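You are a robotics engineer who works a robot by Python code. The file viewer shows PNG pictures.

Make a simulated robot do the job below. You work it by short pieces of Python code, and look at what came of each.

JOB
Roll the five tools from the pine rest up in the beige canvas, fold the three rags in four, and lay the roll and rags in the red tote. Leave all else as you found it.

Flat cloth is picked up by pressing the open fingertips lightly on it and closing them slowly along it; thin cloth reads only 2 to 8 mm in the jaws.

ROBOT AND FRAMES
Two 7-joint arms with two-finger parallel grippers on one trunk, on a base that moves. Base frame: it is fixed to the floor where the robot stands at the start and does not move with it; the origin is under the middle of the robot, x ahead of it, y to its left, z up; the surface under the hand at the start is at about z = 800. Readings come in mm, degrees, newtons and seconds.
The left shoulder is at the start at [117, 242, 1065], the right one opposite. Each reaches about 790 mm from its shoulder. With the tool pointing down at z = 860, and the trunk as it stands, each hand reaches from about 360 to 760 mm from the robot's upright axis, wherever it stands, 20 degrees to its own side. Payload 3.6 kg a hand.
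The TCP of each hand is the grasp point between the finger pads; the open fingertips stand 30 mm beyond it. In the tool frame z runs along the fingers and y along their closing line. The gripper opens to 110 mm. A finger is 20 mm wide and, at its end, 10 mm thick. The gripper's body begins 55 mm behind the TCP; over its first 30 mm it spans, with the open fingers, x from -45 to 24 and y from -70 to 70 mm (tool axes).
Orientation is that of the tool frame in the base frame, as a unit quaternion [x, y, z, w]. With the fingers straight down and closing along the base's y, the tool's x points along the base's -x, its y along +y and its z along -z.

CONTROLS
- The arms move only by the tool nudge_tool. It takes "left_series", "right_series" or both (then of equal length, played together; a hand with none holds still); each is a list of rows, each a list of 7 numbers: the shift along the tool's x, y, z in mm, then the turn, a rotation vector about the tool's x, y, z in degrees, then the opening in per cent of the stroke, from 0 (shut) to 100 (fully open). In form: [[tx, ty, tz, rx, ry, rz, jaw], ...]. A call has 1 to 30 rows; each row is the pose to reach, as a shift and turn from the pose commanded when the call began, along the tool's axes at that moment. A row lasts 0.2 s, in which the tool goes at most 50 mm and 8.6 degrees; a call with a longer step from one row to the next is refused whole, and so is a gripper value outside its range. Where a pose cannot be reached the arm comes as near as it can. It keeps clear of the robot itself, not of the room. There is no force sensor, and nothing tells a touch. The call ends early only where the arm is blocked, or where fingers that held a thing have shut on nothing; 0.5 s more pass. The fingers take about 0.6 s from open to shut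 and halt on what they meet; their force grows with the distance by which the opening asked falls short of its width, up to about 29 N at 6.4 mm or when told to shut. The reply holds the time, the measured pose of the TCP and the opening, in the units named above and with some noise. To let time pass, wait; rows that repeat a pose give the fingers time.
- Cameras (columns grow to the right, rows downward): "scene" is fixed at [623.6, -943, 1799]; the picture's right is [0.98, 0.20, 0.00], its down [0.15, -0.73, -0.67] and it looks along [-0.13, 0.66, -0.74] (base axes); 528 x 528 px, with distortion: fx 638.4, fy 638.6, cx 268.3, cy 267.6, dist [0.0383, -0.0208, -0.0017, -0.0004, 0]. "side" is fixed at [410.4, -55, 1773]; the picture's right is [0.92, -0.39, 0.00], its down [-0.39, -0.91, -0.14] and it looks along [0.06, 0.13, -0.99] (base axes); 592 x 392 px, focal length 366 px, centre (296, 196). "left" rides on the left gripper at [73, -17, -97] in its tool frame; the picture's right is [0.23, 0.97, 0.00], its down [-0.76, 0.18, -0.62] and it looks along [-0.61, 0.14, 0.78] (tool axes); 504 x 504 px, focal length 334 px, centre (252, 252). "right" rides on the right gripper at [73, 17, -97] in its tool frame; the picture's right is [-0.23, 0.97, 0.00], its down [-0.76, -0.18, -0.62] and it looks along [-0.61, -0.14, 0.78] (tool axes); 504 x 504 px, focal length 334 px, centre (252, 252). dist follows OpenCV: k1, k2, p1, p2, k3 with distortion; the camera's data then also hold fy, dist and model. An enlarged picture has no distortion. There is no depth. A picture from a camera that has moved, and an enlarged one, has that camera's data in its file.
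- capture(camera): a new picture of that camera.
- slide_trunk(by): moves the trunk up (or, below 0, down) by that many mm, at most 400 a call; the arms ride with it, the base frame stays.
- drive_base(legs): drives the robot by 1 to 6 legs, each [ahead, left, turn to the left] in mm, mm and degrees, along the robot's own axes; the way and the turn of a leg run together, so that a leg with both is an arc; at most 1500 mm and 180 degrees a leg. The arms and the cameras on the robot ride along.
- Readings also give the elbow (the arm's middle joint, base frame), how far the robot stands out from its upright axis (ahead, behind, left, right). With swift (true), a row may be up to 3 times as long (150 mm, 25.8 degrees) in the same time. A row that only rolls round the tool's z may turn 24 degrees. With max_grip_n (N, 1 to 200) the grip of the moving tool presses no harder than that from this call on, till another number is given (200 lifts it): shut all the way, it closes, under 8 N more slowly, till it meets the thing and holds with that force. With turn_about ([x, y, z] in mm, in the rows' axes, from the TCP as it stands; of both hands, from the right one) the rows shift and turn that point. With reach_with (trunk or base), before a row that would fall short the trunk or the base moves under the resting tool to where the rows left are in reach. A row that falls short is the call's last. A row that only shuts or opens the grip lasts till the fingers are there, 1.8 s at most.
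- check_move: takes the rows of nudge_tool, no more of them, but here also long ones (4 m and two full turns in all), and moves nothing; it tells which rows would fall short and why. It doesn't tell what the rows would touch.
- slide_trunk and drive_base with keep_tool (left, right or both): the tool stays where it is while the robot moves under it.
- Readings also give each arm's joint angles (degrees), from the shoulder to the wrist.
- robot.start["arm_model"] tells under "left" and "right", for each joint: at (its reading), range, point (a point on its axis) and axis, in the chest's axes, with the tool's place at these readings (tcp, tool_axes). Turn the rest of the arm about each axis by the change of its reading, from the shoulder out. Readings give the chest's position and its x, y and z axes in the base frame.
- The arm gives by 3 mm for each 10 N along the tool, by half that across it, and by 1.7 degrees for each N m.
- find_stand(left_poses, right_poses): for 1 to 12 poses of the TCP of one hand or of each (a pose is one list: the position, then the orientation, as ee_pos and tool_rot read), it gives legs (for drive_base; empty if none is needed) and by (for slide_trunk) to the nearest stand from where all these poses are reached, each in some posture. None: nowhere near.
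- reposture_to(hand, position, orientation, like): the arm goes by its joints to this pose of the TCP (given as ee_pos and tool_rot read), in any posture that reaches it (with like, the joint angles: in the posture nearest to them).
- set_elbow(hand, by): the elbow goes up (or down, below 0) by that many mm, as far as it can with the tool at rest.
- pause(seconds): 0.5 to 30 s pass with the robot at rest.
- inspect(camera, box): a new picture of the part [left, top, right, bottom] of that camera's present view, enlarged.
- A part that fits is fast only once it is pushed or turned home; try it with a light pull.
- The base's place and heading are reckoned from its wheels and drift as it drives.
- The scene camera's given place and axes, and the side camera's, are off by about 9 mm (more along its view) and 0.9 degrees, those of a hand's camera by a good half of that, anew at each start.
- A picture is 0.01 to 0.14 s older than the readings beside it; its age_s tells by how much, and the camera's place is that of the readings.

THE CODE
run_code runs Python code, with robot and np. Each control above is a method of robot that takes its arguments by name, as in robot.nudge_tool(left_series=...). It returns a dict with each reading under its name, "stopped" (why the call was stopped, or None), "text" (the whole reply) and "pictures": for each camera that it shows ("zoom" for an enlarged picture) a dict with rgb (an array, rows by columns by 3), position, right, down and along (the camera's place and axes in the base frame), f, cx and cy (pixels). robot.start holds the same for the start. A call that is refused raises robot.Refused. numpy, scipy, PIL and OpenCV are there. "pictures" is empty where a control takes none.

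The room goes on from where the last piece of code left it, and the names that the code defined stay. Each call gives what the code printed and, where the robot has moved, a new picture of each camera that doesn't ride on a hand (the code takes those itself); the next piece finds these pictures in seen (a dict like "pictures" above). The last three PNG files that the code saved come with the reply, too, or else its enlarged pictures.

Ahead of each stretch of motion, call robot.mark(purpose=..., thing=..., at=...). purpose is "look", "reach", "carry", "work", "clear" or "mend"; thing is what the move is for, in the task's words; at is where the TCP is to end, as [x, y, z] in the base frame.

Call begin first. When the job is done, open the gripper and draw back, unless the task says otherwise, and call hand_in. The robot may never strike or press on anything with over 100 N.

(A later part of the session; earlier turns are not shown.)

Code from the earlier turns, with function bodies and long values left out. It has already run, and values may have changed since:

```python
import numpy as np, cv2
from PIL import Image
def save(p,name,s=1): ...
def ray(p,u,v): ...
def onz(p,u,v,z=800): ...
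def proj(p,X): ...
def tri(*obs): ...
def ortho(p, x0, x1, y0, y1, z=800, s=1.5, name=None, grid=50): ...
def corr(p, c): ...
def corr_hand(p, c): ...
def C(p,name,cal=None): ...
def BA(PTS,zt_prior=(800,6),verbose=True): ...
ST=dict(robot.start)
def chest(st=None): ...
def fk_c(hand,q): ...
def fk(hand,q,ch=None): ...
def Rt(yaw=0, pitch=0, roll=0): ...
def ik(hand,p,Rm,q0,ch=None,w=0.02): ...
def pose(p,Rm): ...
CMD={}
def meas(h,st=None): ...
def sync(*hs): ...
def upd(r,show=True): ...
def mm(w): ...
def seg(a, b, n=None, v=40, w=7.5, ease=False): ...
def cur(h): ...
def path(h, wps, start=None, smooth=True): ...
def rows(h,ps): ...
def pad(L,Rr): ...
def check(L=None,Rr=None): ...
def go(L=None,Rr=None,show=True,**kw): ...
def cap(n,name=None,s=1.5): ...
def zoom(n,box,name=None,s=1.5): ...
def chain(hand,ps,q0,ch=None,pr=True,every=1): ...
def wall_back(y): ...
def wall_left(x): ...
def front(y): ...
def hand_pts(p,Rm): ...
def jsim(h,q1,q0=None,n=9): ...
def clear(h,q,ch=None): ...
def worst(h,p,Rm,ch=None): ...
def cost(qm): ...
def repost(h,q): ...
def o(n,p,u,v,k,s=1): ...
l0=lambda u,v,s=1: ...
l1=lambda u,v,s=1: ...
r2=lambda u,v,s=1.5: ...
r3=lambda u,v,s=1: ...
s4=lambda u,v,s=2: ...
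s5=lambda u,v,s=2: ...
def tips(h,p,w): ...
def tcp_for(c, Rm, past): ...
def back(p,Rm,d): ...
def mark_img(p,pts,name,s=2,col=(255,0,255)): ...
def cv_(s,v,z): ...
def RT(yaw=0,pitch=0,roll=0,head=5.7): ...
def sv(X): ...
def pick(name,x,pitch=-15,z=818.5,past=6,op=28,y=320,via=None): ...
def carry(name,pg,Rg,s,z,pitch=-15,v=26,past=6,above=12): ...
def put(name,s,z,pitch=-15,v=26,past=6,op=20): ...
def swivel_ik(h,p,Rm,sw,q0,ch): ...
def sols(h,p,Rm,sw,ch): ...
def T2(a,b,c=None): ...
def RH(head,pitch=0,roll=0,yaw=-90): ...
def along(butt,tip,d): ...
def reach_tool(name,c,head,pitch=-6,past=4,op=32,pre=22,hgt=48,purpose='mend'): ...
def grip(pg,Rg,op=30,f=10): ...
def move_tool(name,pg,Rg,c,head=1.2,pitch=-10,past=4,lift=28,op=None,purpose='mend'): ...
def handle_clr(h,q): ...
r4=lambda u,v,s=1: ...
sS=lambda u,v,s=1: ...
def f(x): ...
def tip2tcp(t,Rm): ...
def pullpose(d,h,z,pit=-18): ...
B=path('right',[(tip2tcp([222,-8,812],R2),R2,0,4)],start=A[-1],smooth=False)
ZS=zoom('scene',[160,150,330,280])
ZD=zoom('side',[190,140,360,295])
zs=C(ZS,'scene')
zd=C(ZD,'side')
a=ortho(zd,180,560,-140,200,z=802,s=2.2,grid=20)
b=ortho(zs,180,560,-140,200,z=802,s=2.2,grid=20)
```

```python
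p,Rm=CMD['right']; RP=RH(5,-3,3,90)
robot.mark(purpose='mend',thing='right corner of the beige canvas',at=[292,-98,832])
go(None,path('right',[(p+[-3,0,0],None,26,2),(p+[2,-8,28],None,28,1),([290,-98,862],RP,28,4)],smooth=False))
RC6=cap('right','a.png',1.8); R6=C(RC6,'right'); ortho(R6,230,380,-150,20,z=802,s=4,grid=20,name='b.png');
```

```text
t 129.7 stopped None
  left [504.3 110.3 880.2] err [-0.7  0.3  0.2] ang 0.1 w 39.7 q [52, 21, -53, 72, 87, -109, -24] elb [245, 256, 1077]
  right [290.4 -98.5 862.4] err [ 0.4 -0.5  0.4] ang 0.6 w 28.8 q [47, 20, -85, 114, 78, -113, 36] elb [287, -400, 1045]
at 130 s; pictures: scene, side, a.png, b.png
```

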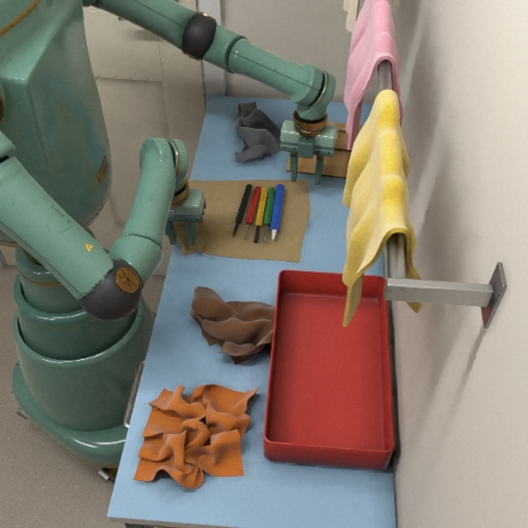

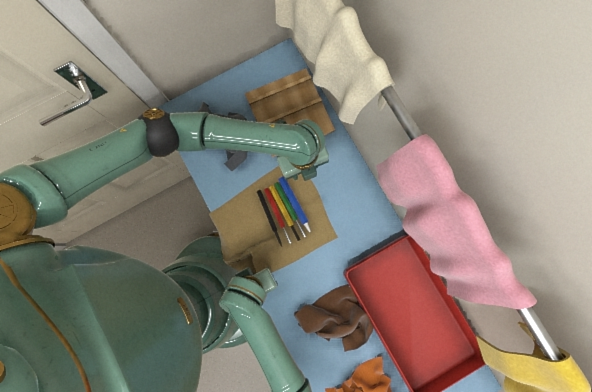

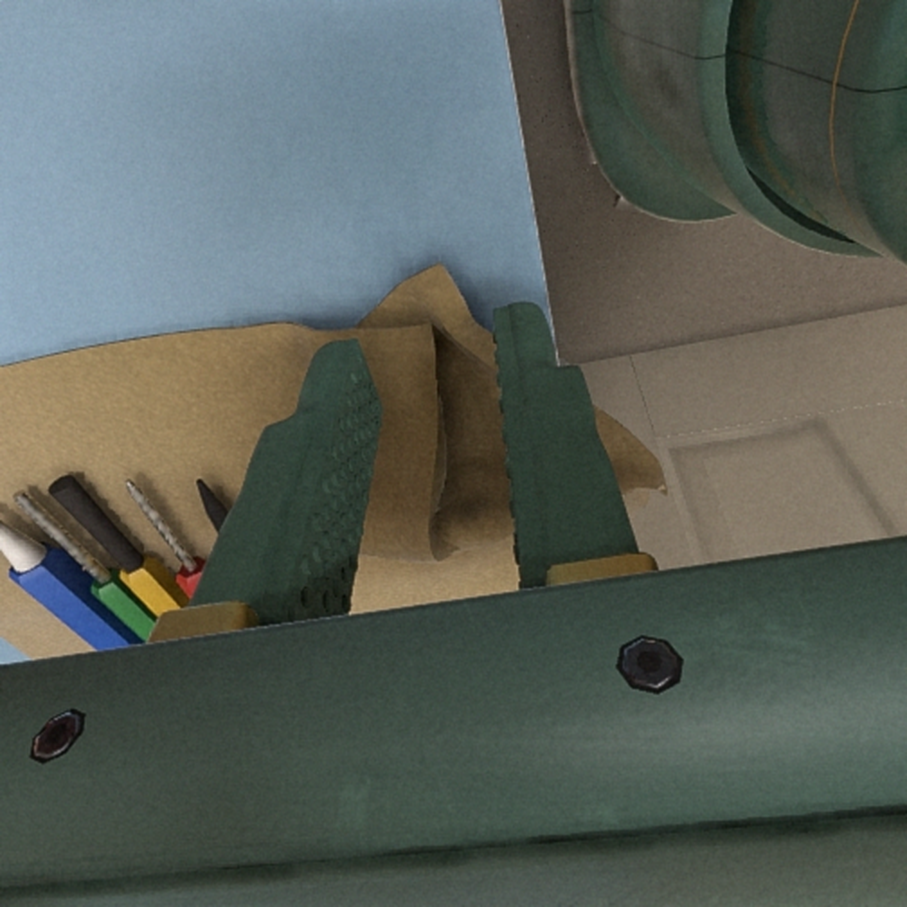

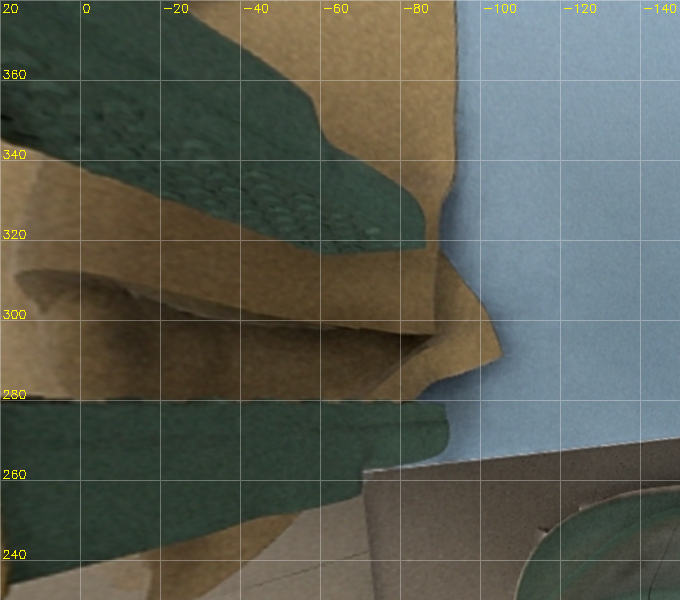

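```python
pr=tip2tcp([291,-104,801],RP)
go(None,path('right',[(pr+[0,0,10],RP,25,1),(pr,RP,25,2)],smooth=False))
go(None,path('right',[(pr+[5,0,0],RP,0,5)],smooth=False),max_grip_n=15)
cap('right','a.png',1.6)
R1=RH(0,10,5,90)
if ST['right_gripper_width']>0.5:
    go(None,path('right',[(pr+[2,0,10],RP,0,1),(tip2tcp([255,-108,815],R1),R1,0,4)],smooth=False))
zoom('scene',[160,160,320,290],'b.png',1.8); cap('right','c.png',1.6);
```

```text
t 131.1 stopped None
  left [504.2 110.3 880.4] err [-0.8  0.3  0.4] ang 0.1 w 39.7 q [52, 21, -53, 72, 87, -109, -24] elb [245, 256, 1077]
  right [ 290.5 -106.7  832.5] err [ 0.9 -1.   1.6] ang 0.6 w 25.0 q [44, 22, -86, 110, 72, -107, 31] elb [274, -407, 1036]
t 132.2 stopped None
  left [504.  110.3 880.5] err [-1.   0.3  0.5] ang 0.1 w 39.7 q [52, 21, -53, 72, 87, -109, -24] elb [245, 256, 1077]
  right [ 294.3 -106.4  831.8] err [-0.3 -0.7  0.9] ang 0.3 w 1.9 q [44, 21, -86, 110, 72, -107, 31] elb [276, -406, 1037]
t 133.9 stopped None
  left [504.3 110.4 880.2] err [-0.7  0.4  0.2] ang 0.1 w 39.7 q [52, 21, -53, 72, 87, -109, -24] elb [245, 256, 1077]
  right [ 261.1 -110.9  845.2] err [ 0.9 -0.3  0.8] ang 0.4 w 1.9 q [43, 23, -82, 112, 85, -107, 33] elb [272, -416, 1037]
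at 134 s; pictures: scene, side, a.png, b.png, c.png
```

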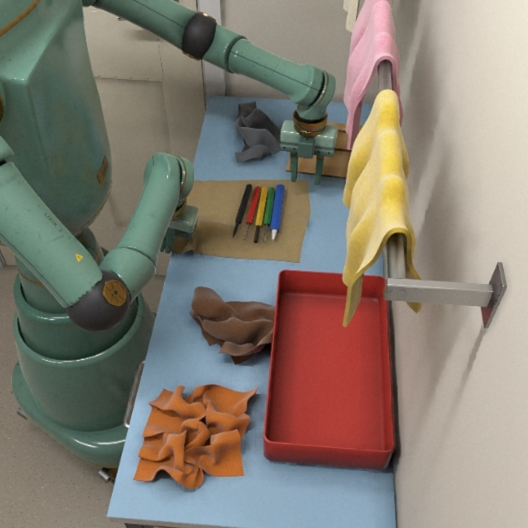

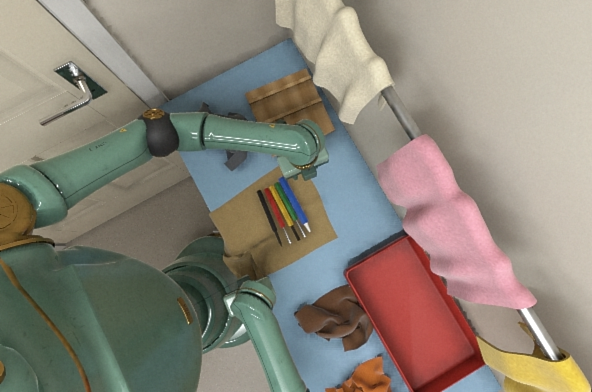

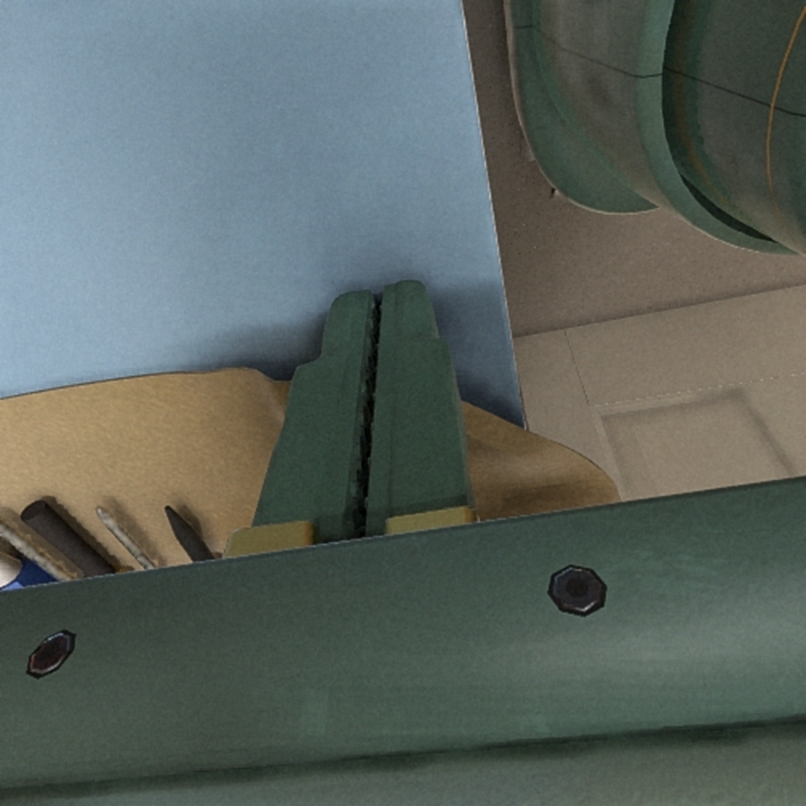

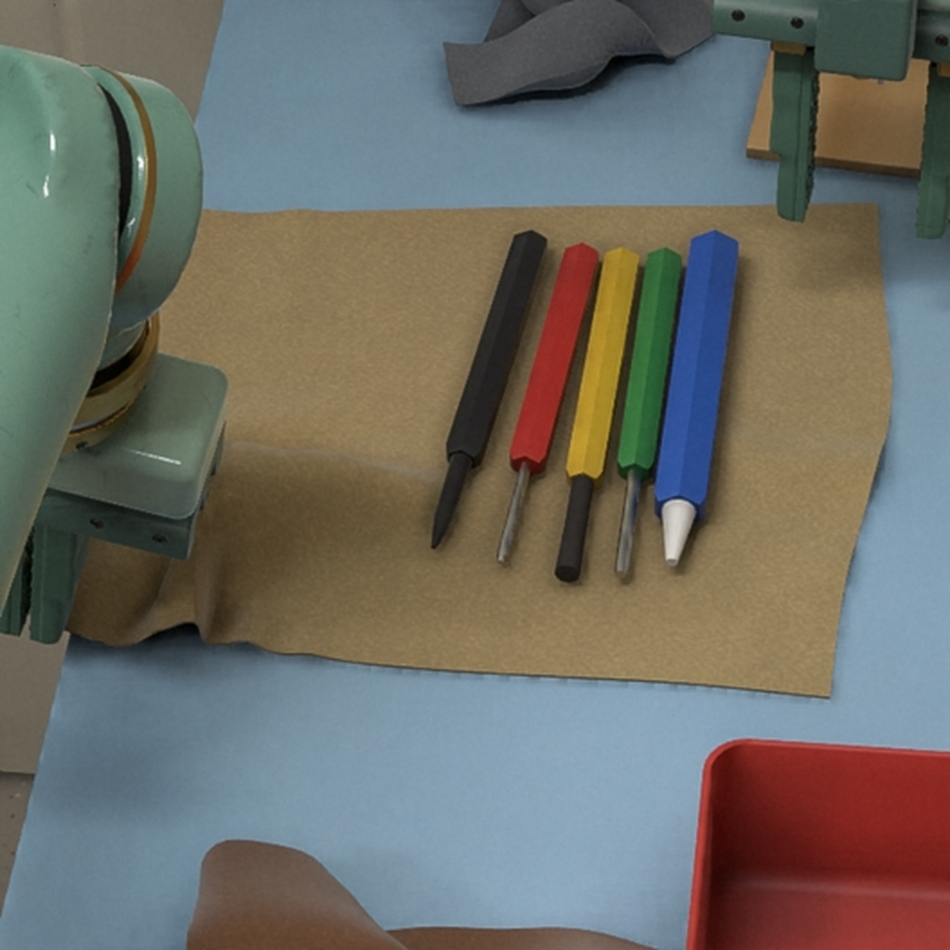

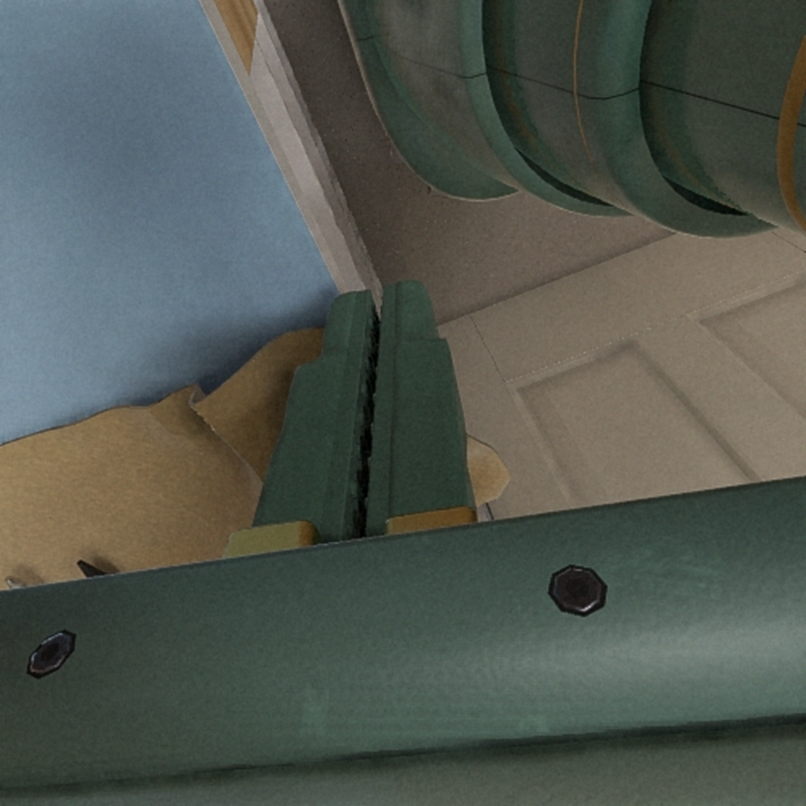

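```python
R2=RH(0,18,6,90)
go(None,path('right',[(tip2tcp([219,-116,808],R2),R2,0,3)],smooth=False))
zoom('scene',[160,160,320,290],'a.png',1.5)
p=CMD['right'][0]
robot.mark(purpose='reach',thing='far edge of the beige canvas',at=[520,-30,860])
go(None,path('right',[(p,None,24,2),(p+[5,-6,35],None,30,1),([370,-70,895],RH(2,5,8,90),40,4),([505,-40,880],RH(2,0,8,90),40,4)]))
ZS=zoom('scene',[160,150,330,280],'b.png',1.6); ZD=zoom('side',[190,140,360,295],'c.png',1.6)
```

```text
t 135.0 stopped None
  left [504.3 110.4 880.2] err [-0.7  0.4  0.2] ang 0.1 w 39.7 q [52, 21, -53, 72, 87, -109, -24] elb [245, 256, 1077]
  right [ 228.7 -119.2  837.4] err [ 0.4 -0.2  1. ] ang 0.2 w 1.9 q [41, 25, -82, 112, 90, -105, 30] elb [261, -426, 1031]
t 138.0 stopped None
  left [504.4 110.3 880.1] err [-0.6  0.3  0.1] ang 0.1 w 39.7 q [52, 21, -53, 72, 87, -109, -24] elb [245, 256, 1078]
  right [505.8 -40.  881.3] err [0.8 0.  1.3] ang 0.5 w 40.6 q [60, 2, -68, 60, 85, -98, -5] elb [335, -297, 1100]
at 138 s; pictures: scene, side, a.png, b.png, c.png
```

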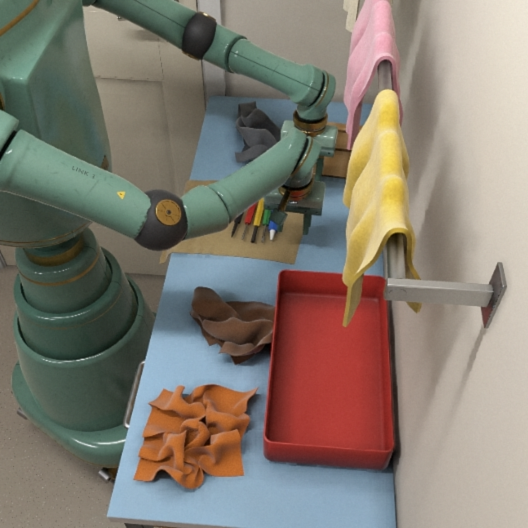

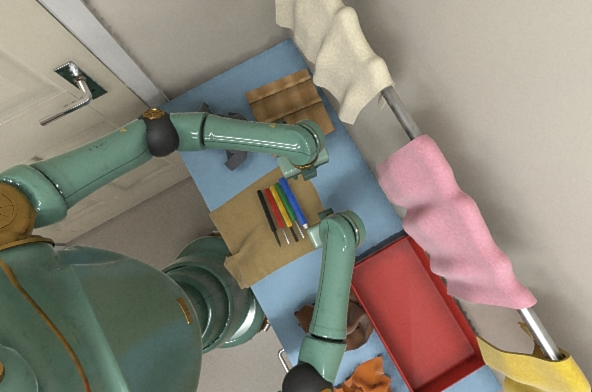

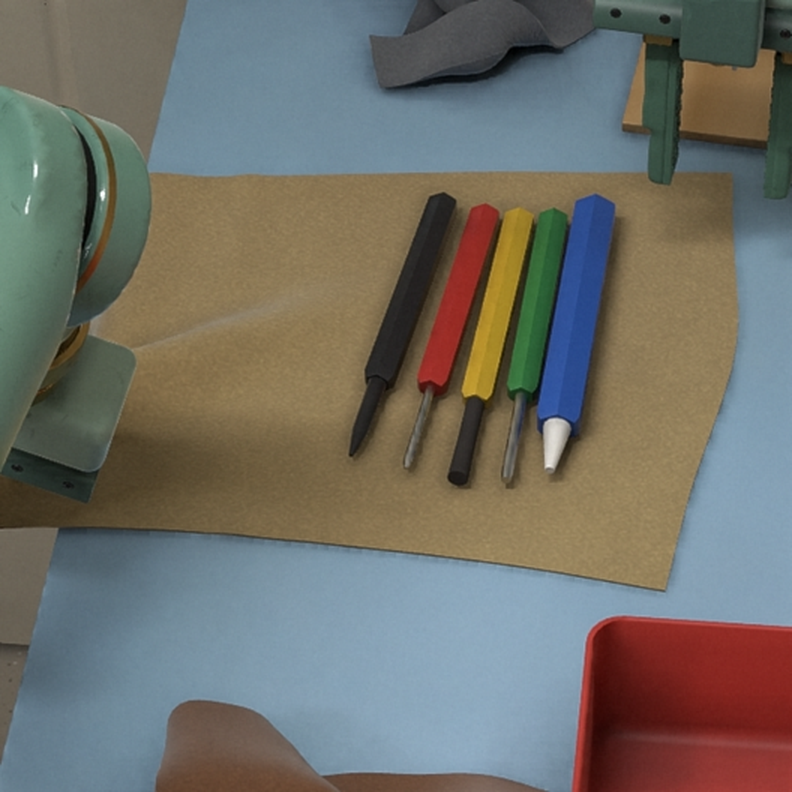

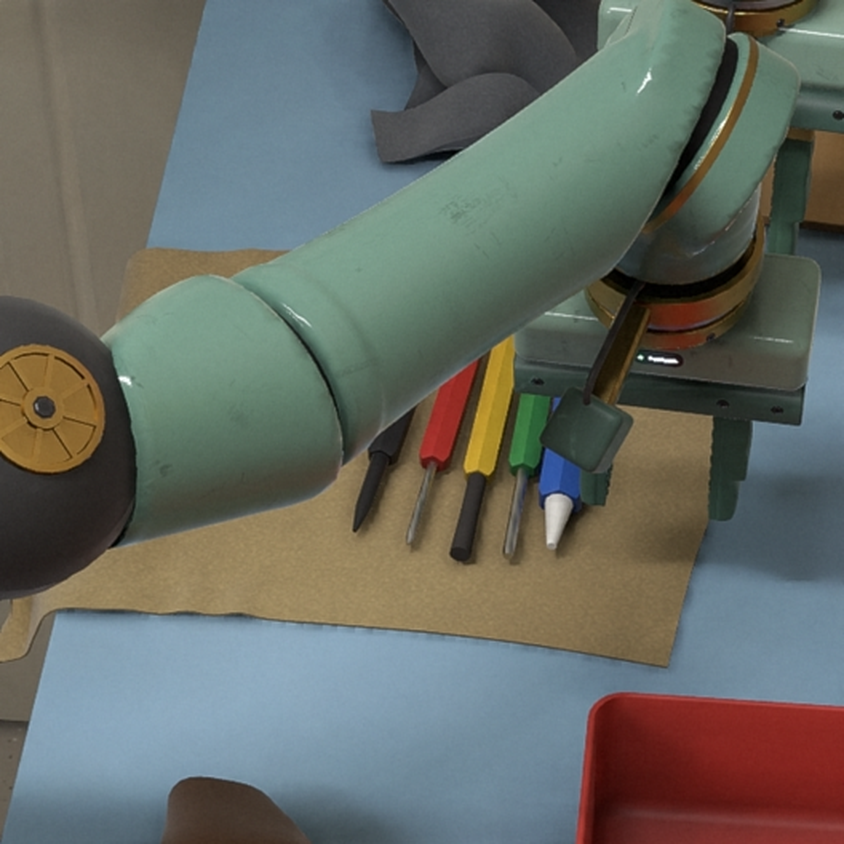

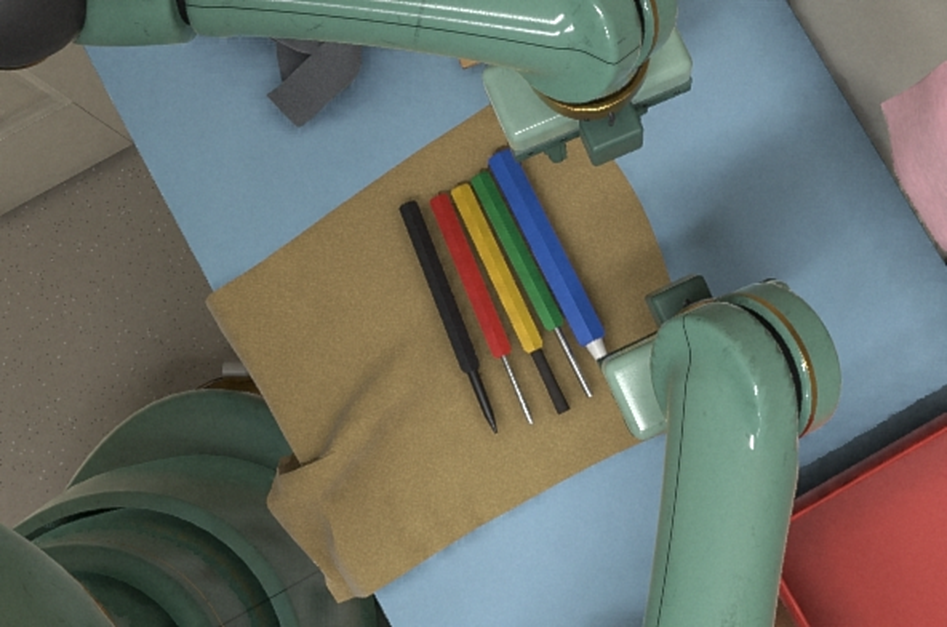

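```python
LC12=cap('left'); RC7=cap('right')
a=ortho(C(LC12,'left'),350,580,20,200,z=801,s=3.5,grid=20); b=ortho(C(RC7,'right'),350,580,-120,60,z=802.5,s=3.5,grid=20)
Image.fromarray(np.hstack([a,b])).save('a.png')
ortho(C(ZD,'side'),180,560,-140,200,z=803,s=2.2,grid=20,name='b.png');
```

```text
at 138 s; pictures: a.png, b.png
```

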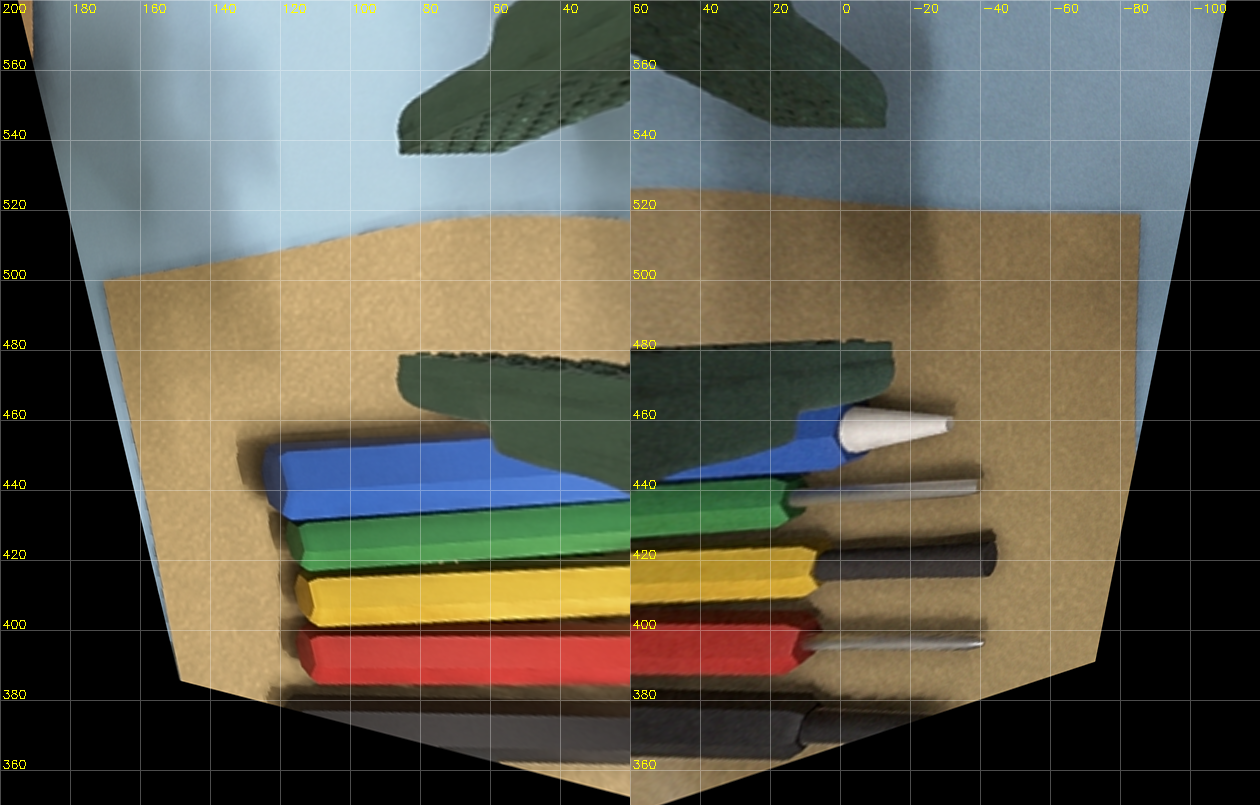

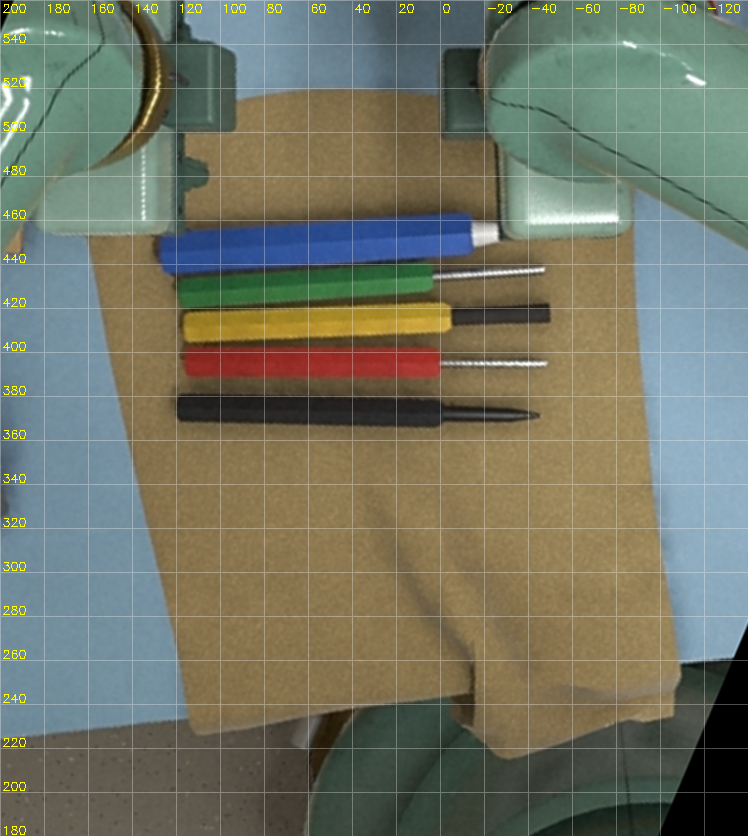

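```python
def hv(h): return np.array([np.cos(np.radians(h)),np.sin(np.radians(h)),0])
RL=RH(9,3,-4); RRr=RH(2,3,6,90)
pl=tip2tcp(np.array([513,106,799.8])-2*hv(9),RL); pr=tip2tcp(np.array([520,-26,801])-2*hv(2),RRr)
robot.mark(purpose='reach',thing='far edge of the beige canvas',at=pl.tolist())
L=path('left',[(pl+[0,0,14],RL,25,2),(pl,RL,25,2)],smooth=False); Rr=path('right',[(pr+[0,0,14],RRr,25,2),(pr,RRr,25,2)],smooth=False)
check(L,Rr); go(L,Rr)
a=cap('left');b=cap('right');Image.fromarray(np.hstack([a['rgb'],b['rgb']]).astype(np.uint8)).resize((1512,756),Image.LANCZOS).save('a.png')
```

```text
check: every row is in reach
t 139.4 stopped None
  left [511.  108.1 830.1] err [-1.2  0.1  0.4] ang 0.1 w 25.0 q [52, 15, -53, 58, 81, -101, -25] elb [253, 225, 1071]
  right [520.  -29.1 833.1] err [0.3 0.  2.3] ang 0.6 w 25.6 q [62, -11, -68, 30, 82, -87, -23] elb [322, -229, 1114]
at 139 s; pictures: scene, side, a.png
```

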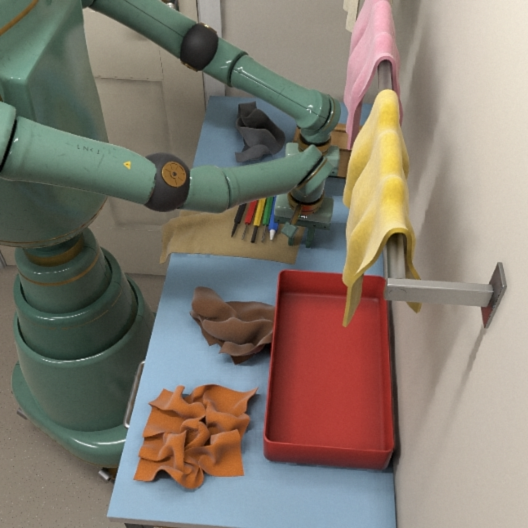

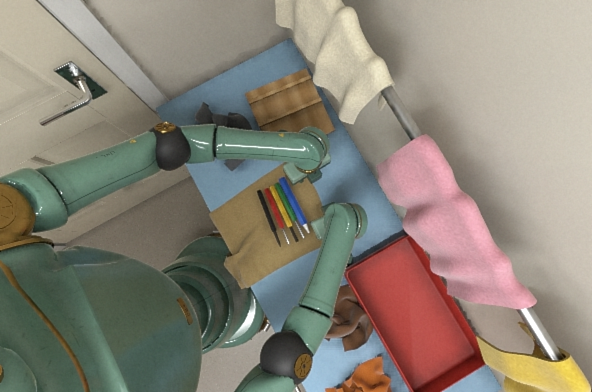

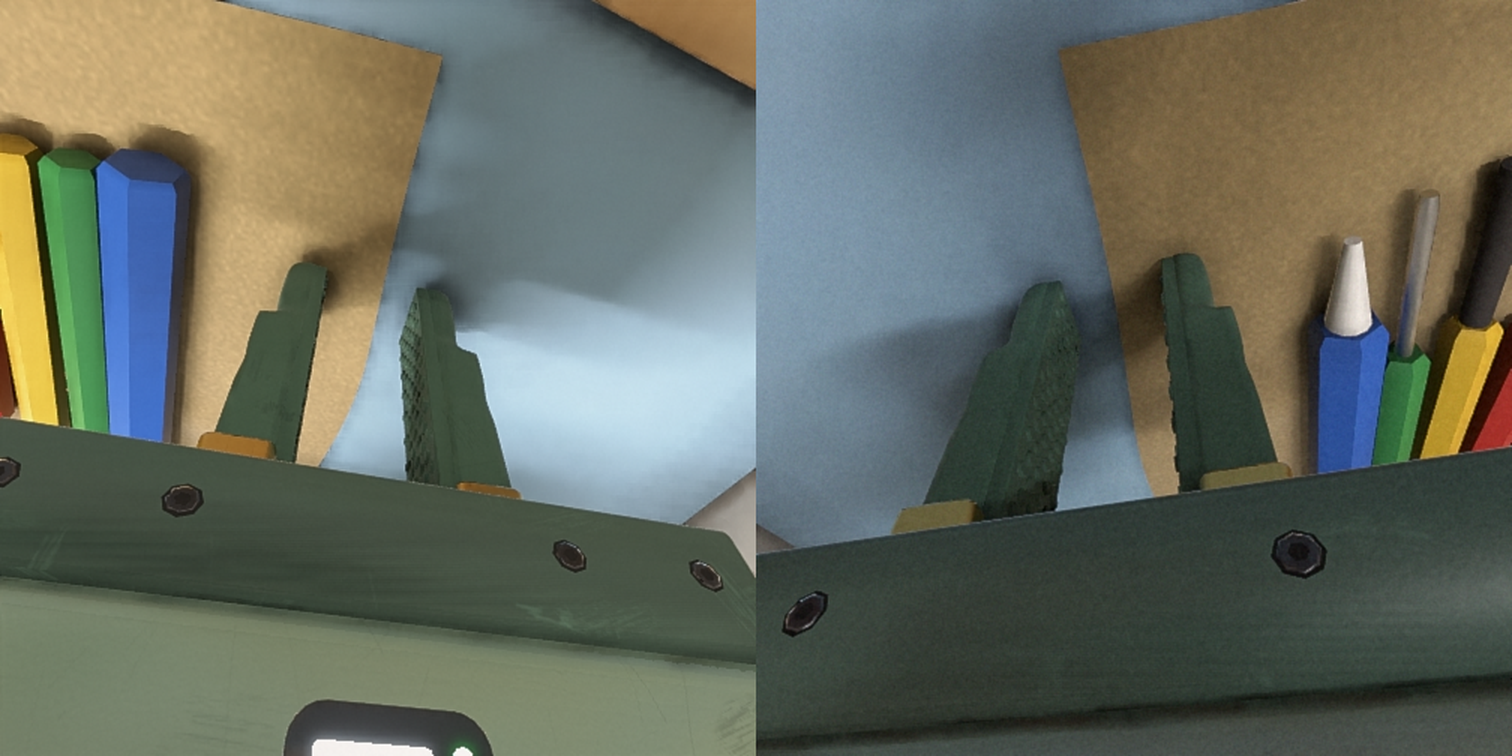

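```python
pl=pl+[0,0,-2.5]; pr=pr+[0,0,-.7]
go(path('left',[(pl,RL,25,1)]),path('right',[(pr,RRr,25,1)]))
ez=ST['left_ee_pos'][2]-pl[2]
if ez<1.2:
    pl=pl+[0,0,-2]; go(path('left',[(pl,RL,25,1)]))
go(path('left',[(pl-7*hv(9),RL,0,5)],smooth=False),path('right',[(pr-7*hv(2),RRr,0,5)],smooth=False),max_grip_n=12)
def both(name='a.png',w=1512):
    a=cap('left');b=cap('right');Image.fromarray(np.hstack([a['rgb'],b['rgb']]).astype(np.uint8)).resize((w,w//2),Image.LANCZOS).save(name); return a,b
both();
```

```text
t 140.1 stopped None
  left [510.9 108.3 828.7] err [-1.3  0.3  1.5] ang 0.2 w 25.0 q [52, 15, -54, 57, 80, -101, -25] elb [253, 224, 1071]
  right [519.9 -29.  833. ] err [0.2 0.1 2.9] ang 0.6 w 25.6 q [62, -11, -68, 30, 82, -87, -23] elb [322, -228, 1114]
t 141.7 stopped None
  left [504.2 106.6 828.7] err [-1.1 -0.3  1.5] ang 0.3 w 2.2 q [51, 16, -54, 60, 81, -102, -23] elb [248, 229, 1068]
  right [513.2 -28.6 833.4] err [0.5 0.8 3.3] ang 0.4 w 1.6 q [61, -9, -68, 35, 81, -89, -20] elb [322, -239, 1107]
at 142 s; pictures: scene, side, a.png
```

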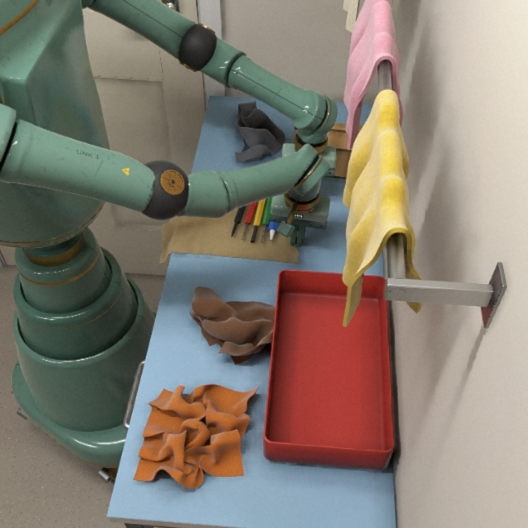

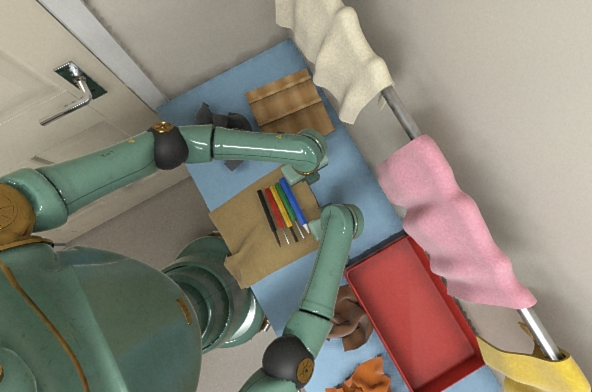

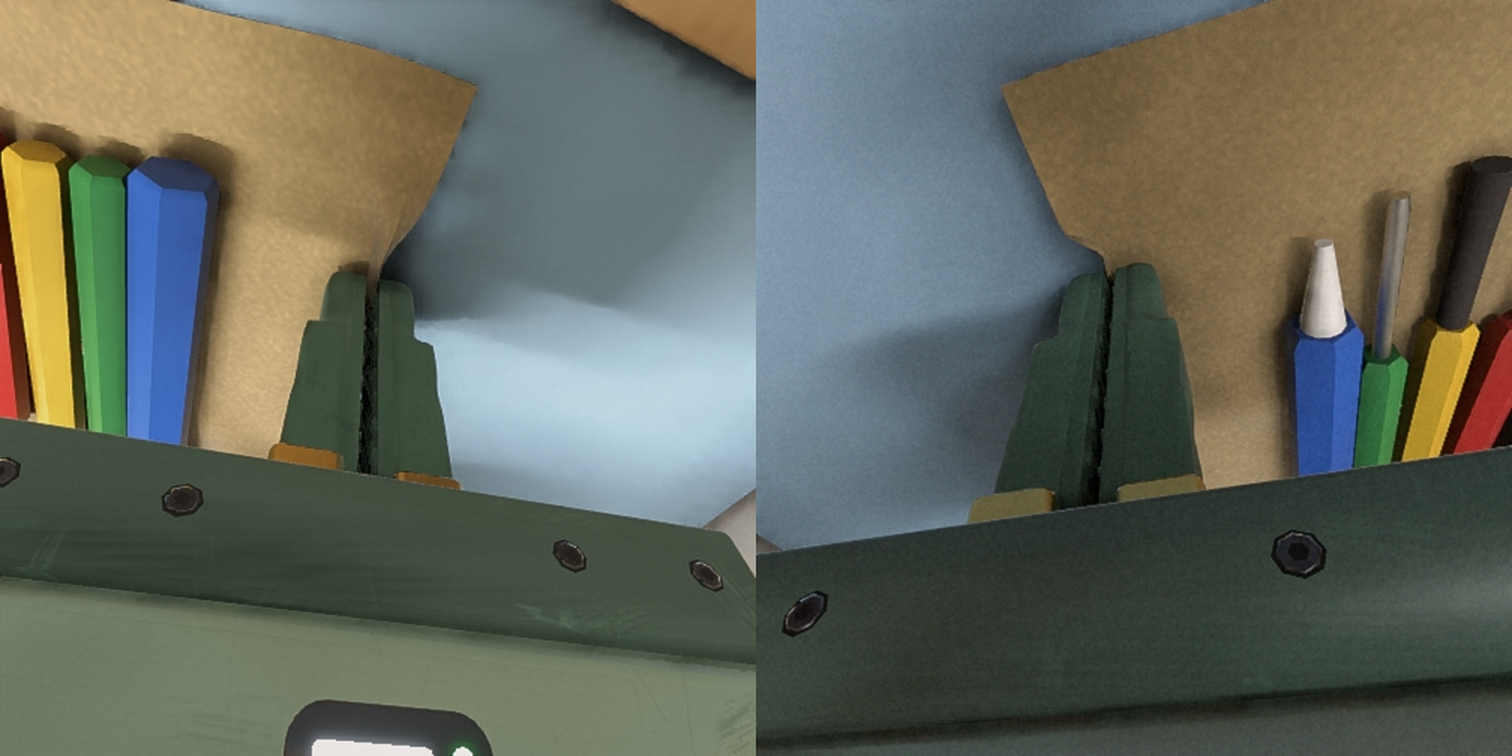

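```python
def tipof(h):
    p,Rm=CMD[h]; return p+30*Rm.apply([0,0,1])
T0={'left':tipof('left')+[0,0,1.3],'right':tipof('right')+[0,0,2.5]}
def flap(du,dz,pit,head=6,dy=0):
    out={}
    for h,yaw,rl,hh in(('left',-90,-4,head+1.5),('right',90,6,head-1.5)):
        Rm=RH(hh,pit,rl,yaw); out[h]=(tip2tcp(T0[h]+du*hv(head)+[0,dy,dz],Rm),Rm)
    return out
def go2(wps,jaw=0,**kw):
    L=path('left',[(w['left'][0],w['left'][1],jaw,n) for w,n in wps]); Rr=path('right',[(w['right'][0],w['right'][1],jaw,n) for w,n in wps])
    return go(L,Rr,**kw)
robot.mark(purpose='work',thing='beige canvas over the tools',at=flap(-130,25,-25)['left'][0].tolist())
go2([(flap(-8,20,0),2),(flap(-34,46,-6),2),(flap(-66,62,-12),3)])
both(); zoom('side',[230,150,350,270],'b.png');
```

```text
t 143.6 stopped None
  left [431.1  98.4 890.5] err [-0.9 -0.5  0.6] ang 0.4 w 2.6 q [41, 33, -55, 104, 74, -107, 0] elb [183, 306, 1055]
  right [438.9 -37.2 894.8] err [-0.5 -0.4  0.8] ang 0.1 w 1.9 q [55, 9, -75, 89, 73, -104, 17] elb [320, -337, 1074]
at 144 s; pictures: scene, side, a.png, b.png
```

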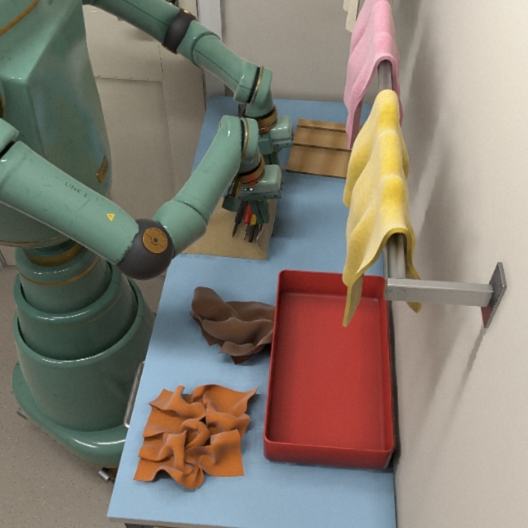

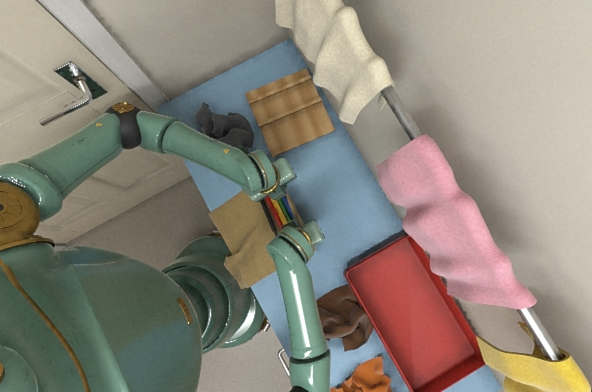

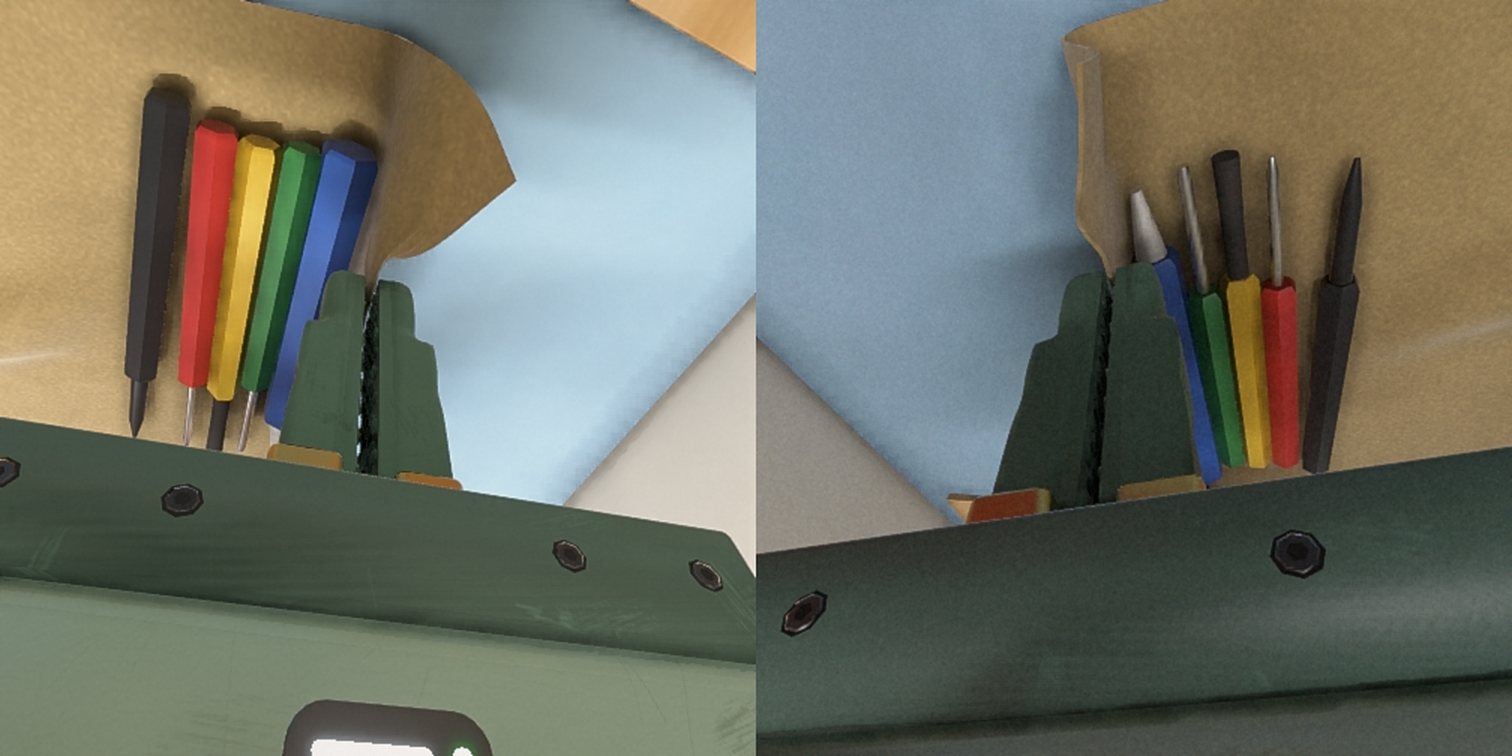

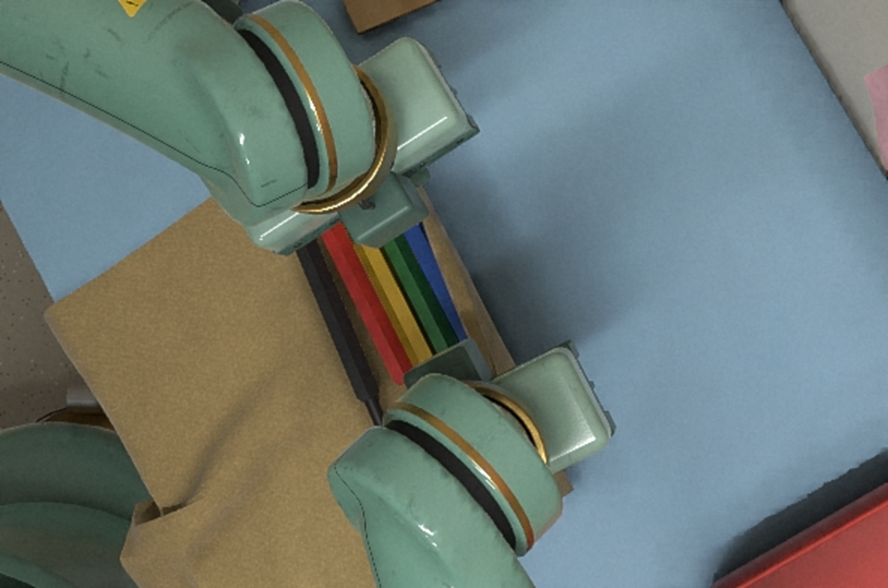

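```python
w=flap(-140,30,-18)
for q in chain('left',[w['left']],ST['left_joint angles']): print(handle_clr('left',q))
go2([(flap(-88,72,-14),2),(flap(-112,70,-16),2)])
a,b=both(); zoom('scene',[190,170,300,280],'b.png')
print(handle_clr('left',ST['left_joint angles']))
```

```text
[355, 91, 857] e0.0 [28, 39, -59, 118, 56, -100, 6] elb [122, 327, 1036] wr [296, 96, 1037]
26.465952520780093
t 145.6 stopped None
  left [383.2  93.8 897.3] err [-1.1  0.  -0.1] ang 0.2 w 2.6 q [35, 38, -57, 118, 69, -108, 8] elb [153, 326, 1051]
  right [392.3 -41.7 902.1] err [ 0.7 -0.   0.6] ang 0.3 w 1.9 q [52, 12, -79, 101, 70, -110, 29] elb [310, -352, 1063]
38.55740396345452
at 146 s; pictures: scene, side, a.png, b.png
```

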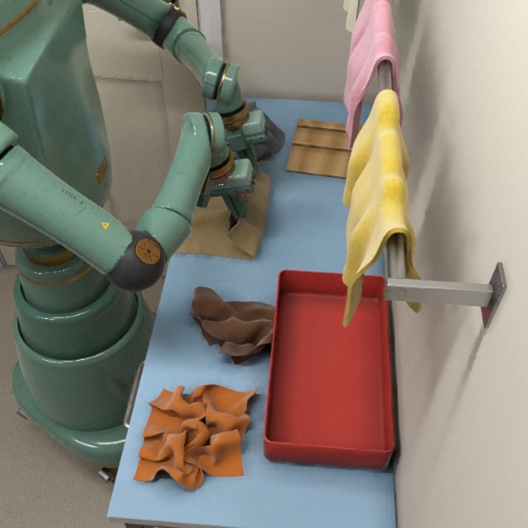

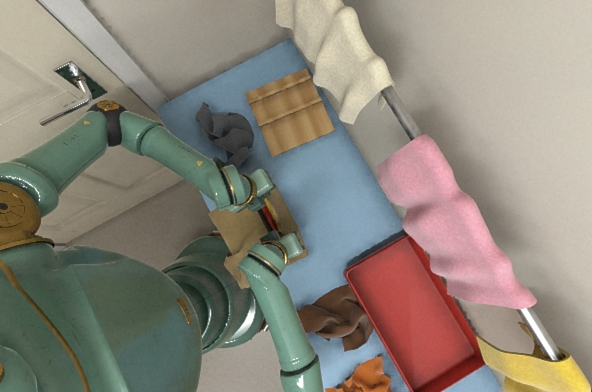

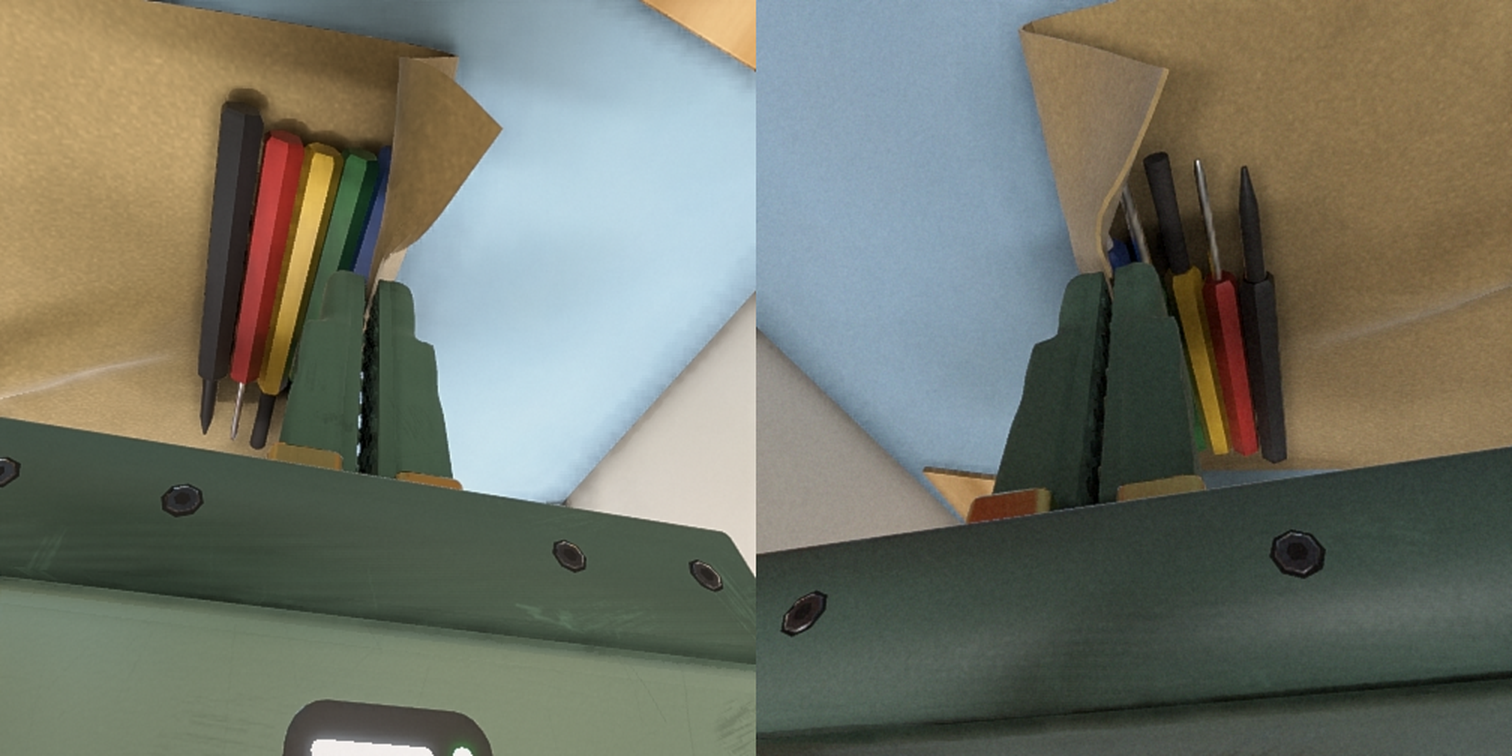

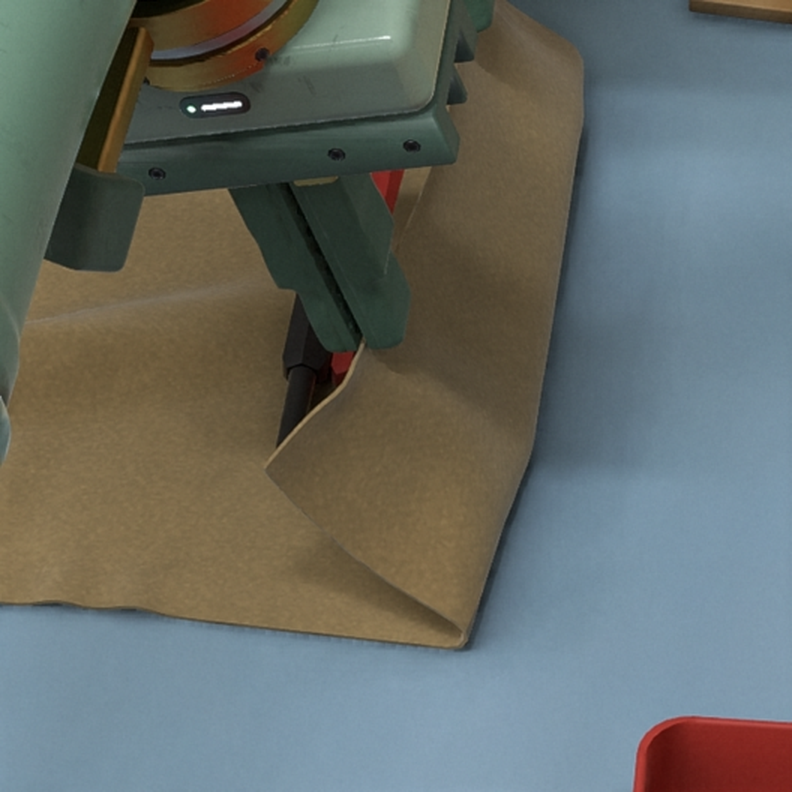

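```python
r=robot.set_elbow(hand='left',by=-55); upd(r)
ws=[(flap(-124,62,-32),3),(flap(-136,42,-42),2)]
for q in chain('left',[w['left'] for w,n in ws],ST['left_joint angles']): print(handle_clr('left',q))
go2(ws)
a,b=both(); zoom('scene',[190,170,300,280],'b.png'); zoom('side',[215,160,335,280],'c.png');
```

```text
t 146.8 stopped None
  left [383.5  93.8 897.9] err [-0.8  0.   0.5] ang 0.2 w 2.6 q [21, 26, -38, 118, 65, -121, -1] elb [114, 273, 998]
  right [391.8 -41.9 902.1] err [ 0.2 -0.2  0.6] ang 0.3 w 1.9 q [52, 12, -79, 102, 70, -110, 29] elb [310, -352, 1062]
[365, 91, 886] e0.0 [14, 33, -46, 125, 36, -100, -2] elb [69, 299, 1001] wr [264, 89, 1047]
[349, 89, 863] e0.0 [8, 36, -52, 124, 13, -86, 2] elb [41, 309, 1004] wr [221, 83, 1004]
49.71430547393993
36.34929644652048
t 148.5 stopped None
  left [347.4  89.6 863.8] err [-1.4  0.3  1. ] ang 0.1 w 2.6 q [6, 35, -50, 124, 13, -86, -1] elb [32, 302, 999]
  right [355.1 -44.2 867.8] err [-0.8  0.2  0.8] ang 0.2 w 1.9 q [44, 12, -94, 106, 32, -112, 45] elb [273, -355, 1026]
at 149 s; pictures: scene, side, a.png, b.png, c.png
```

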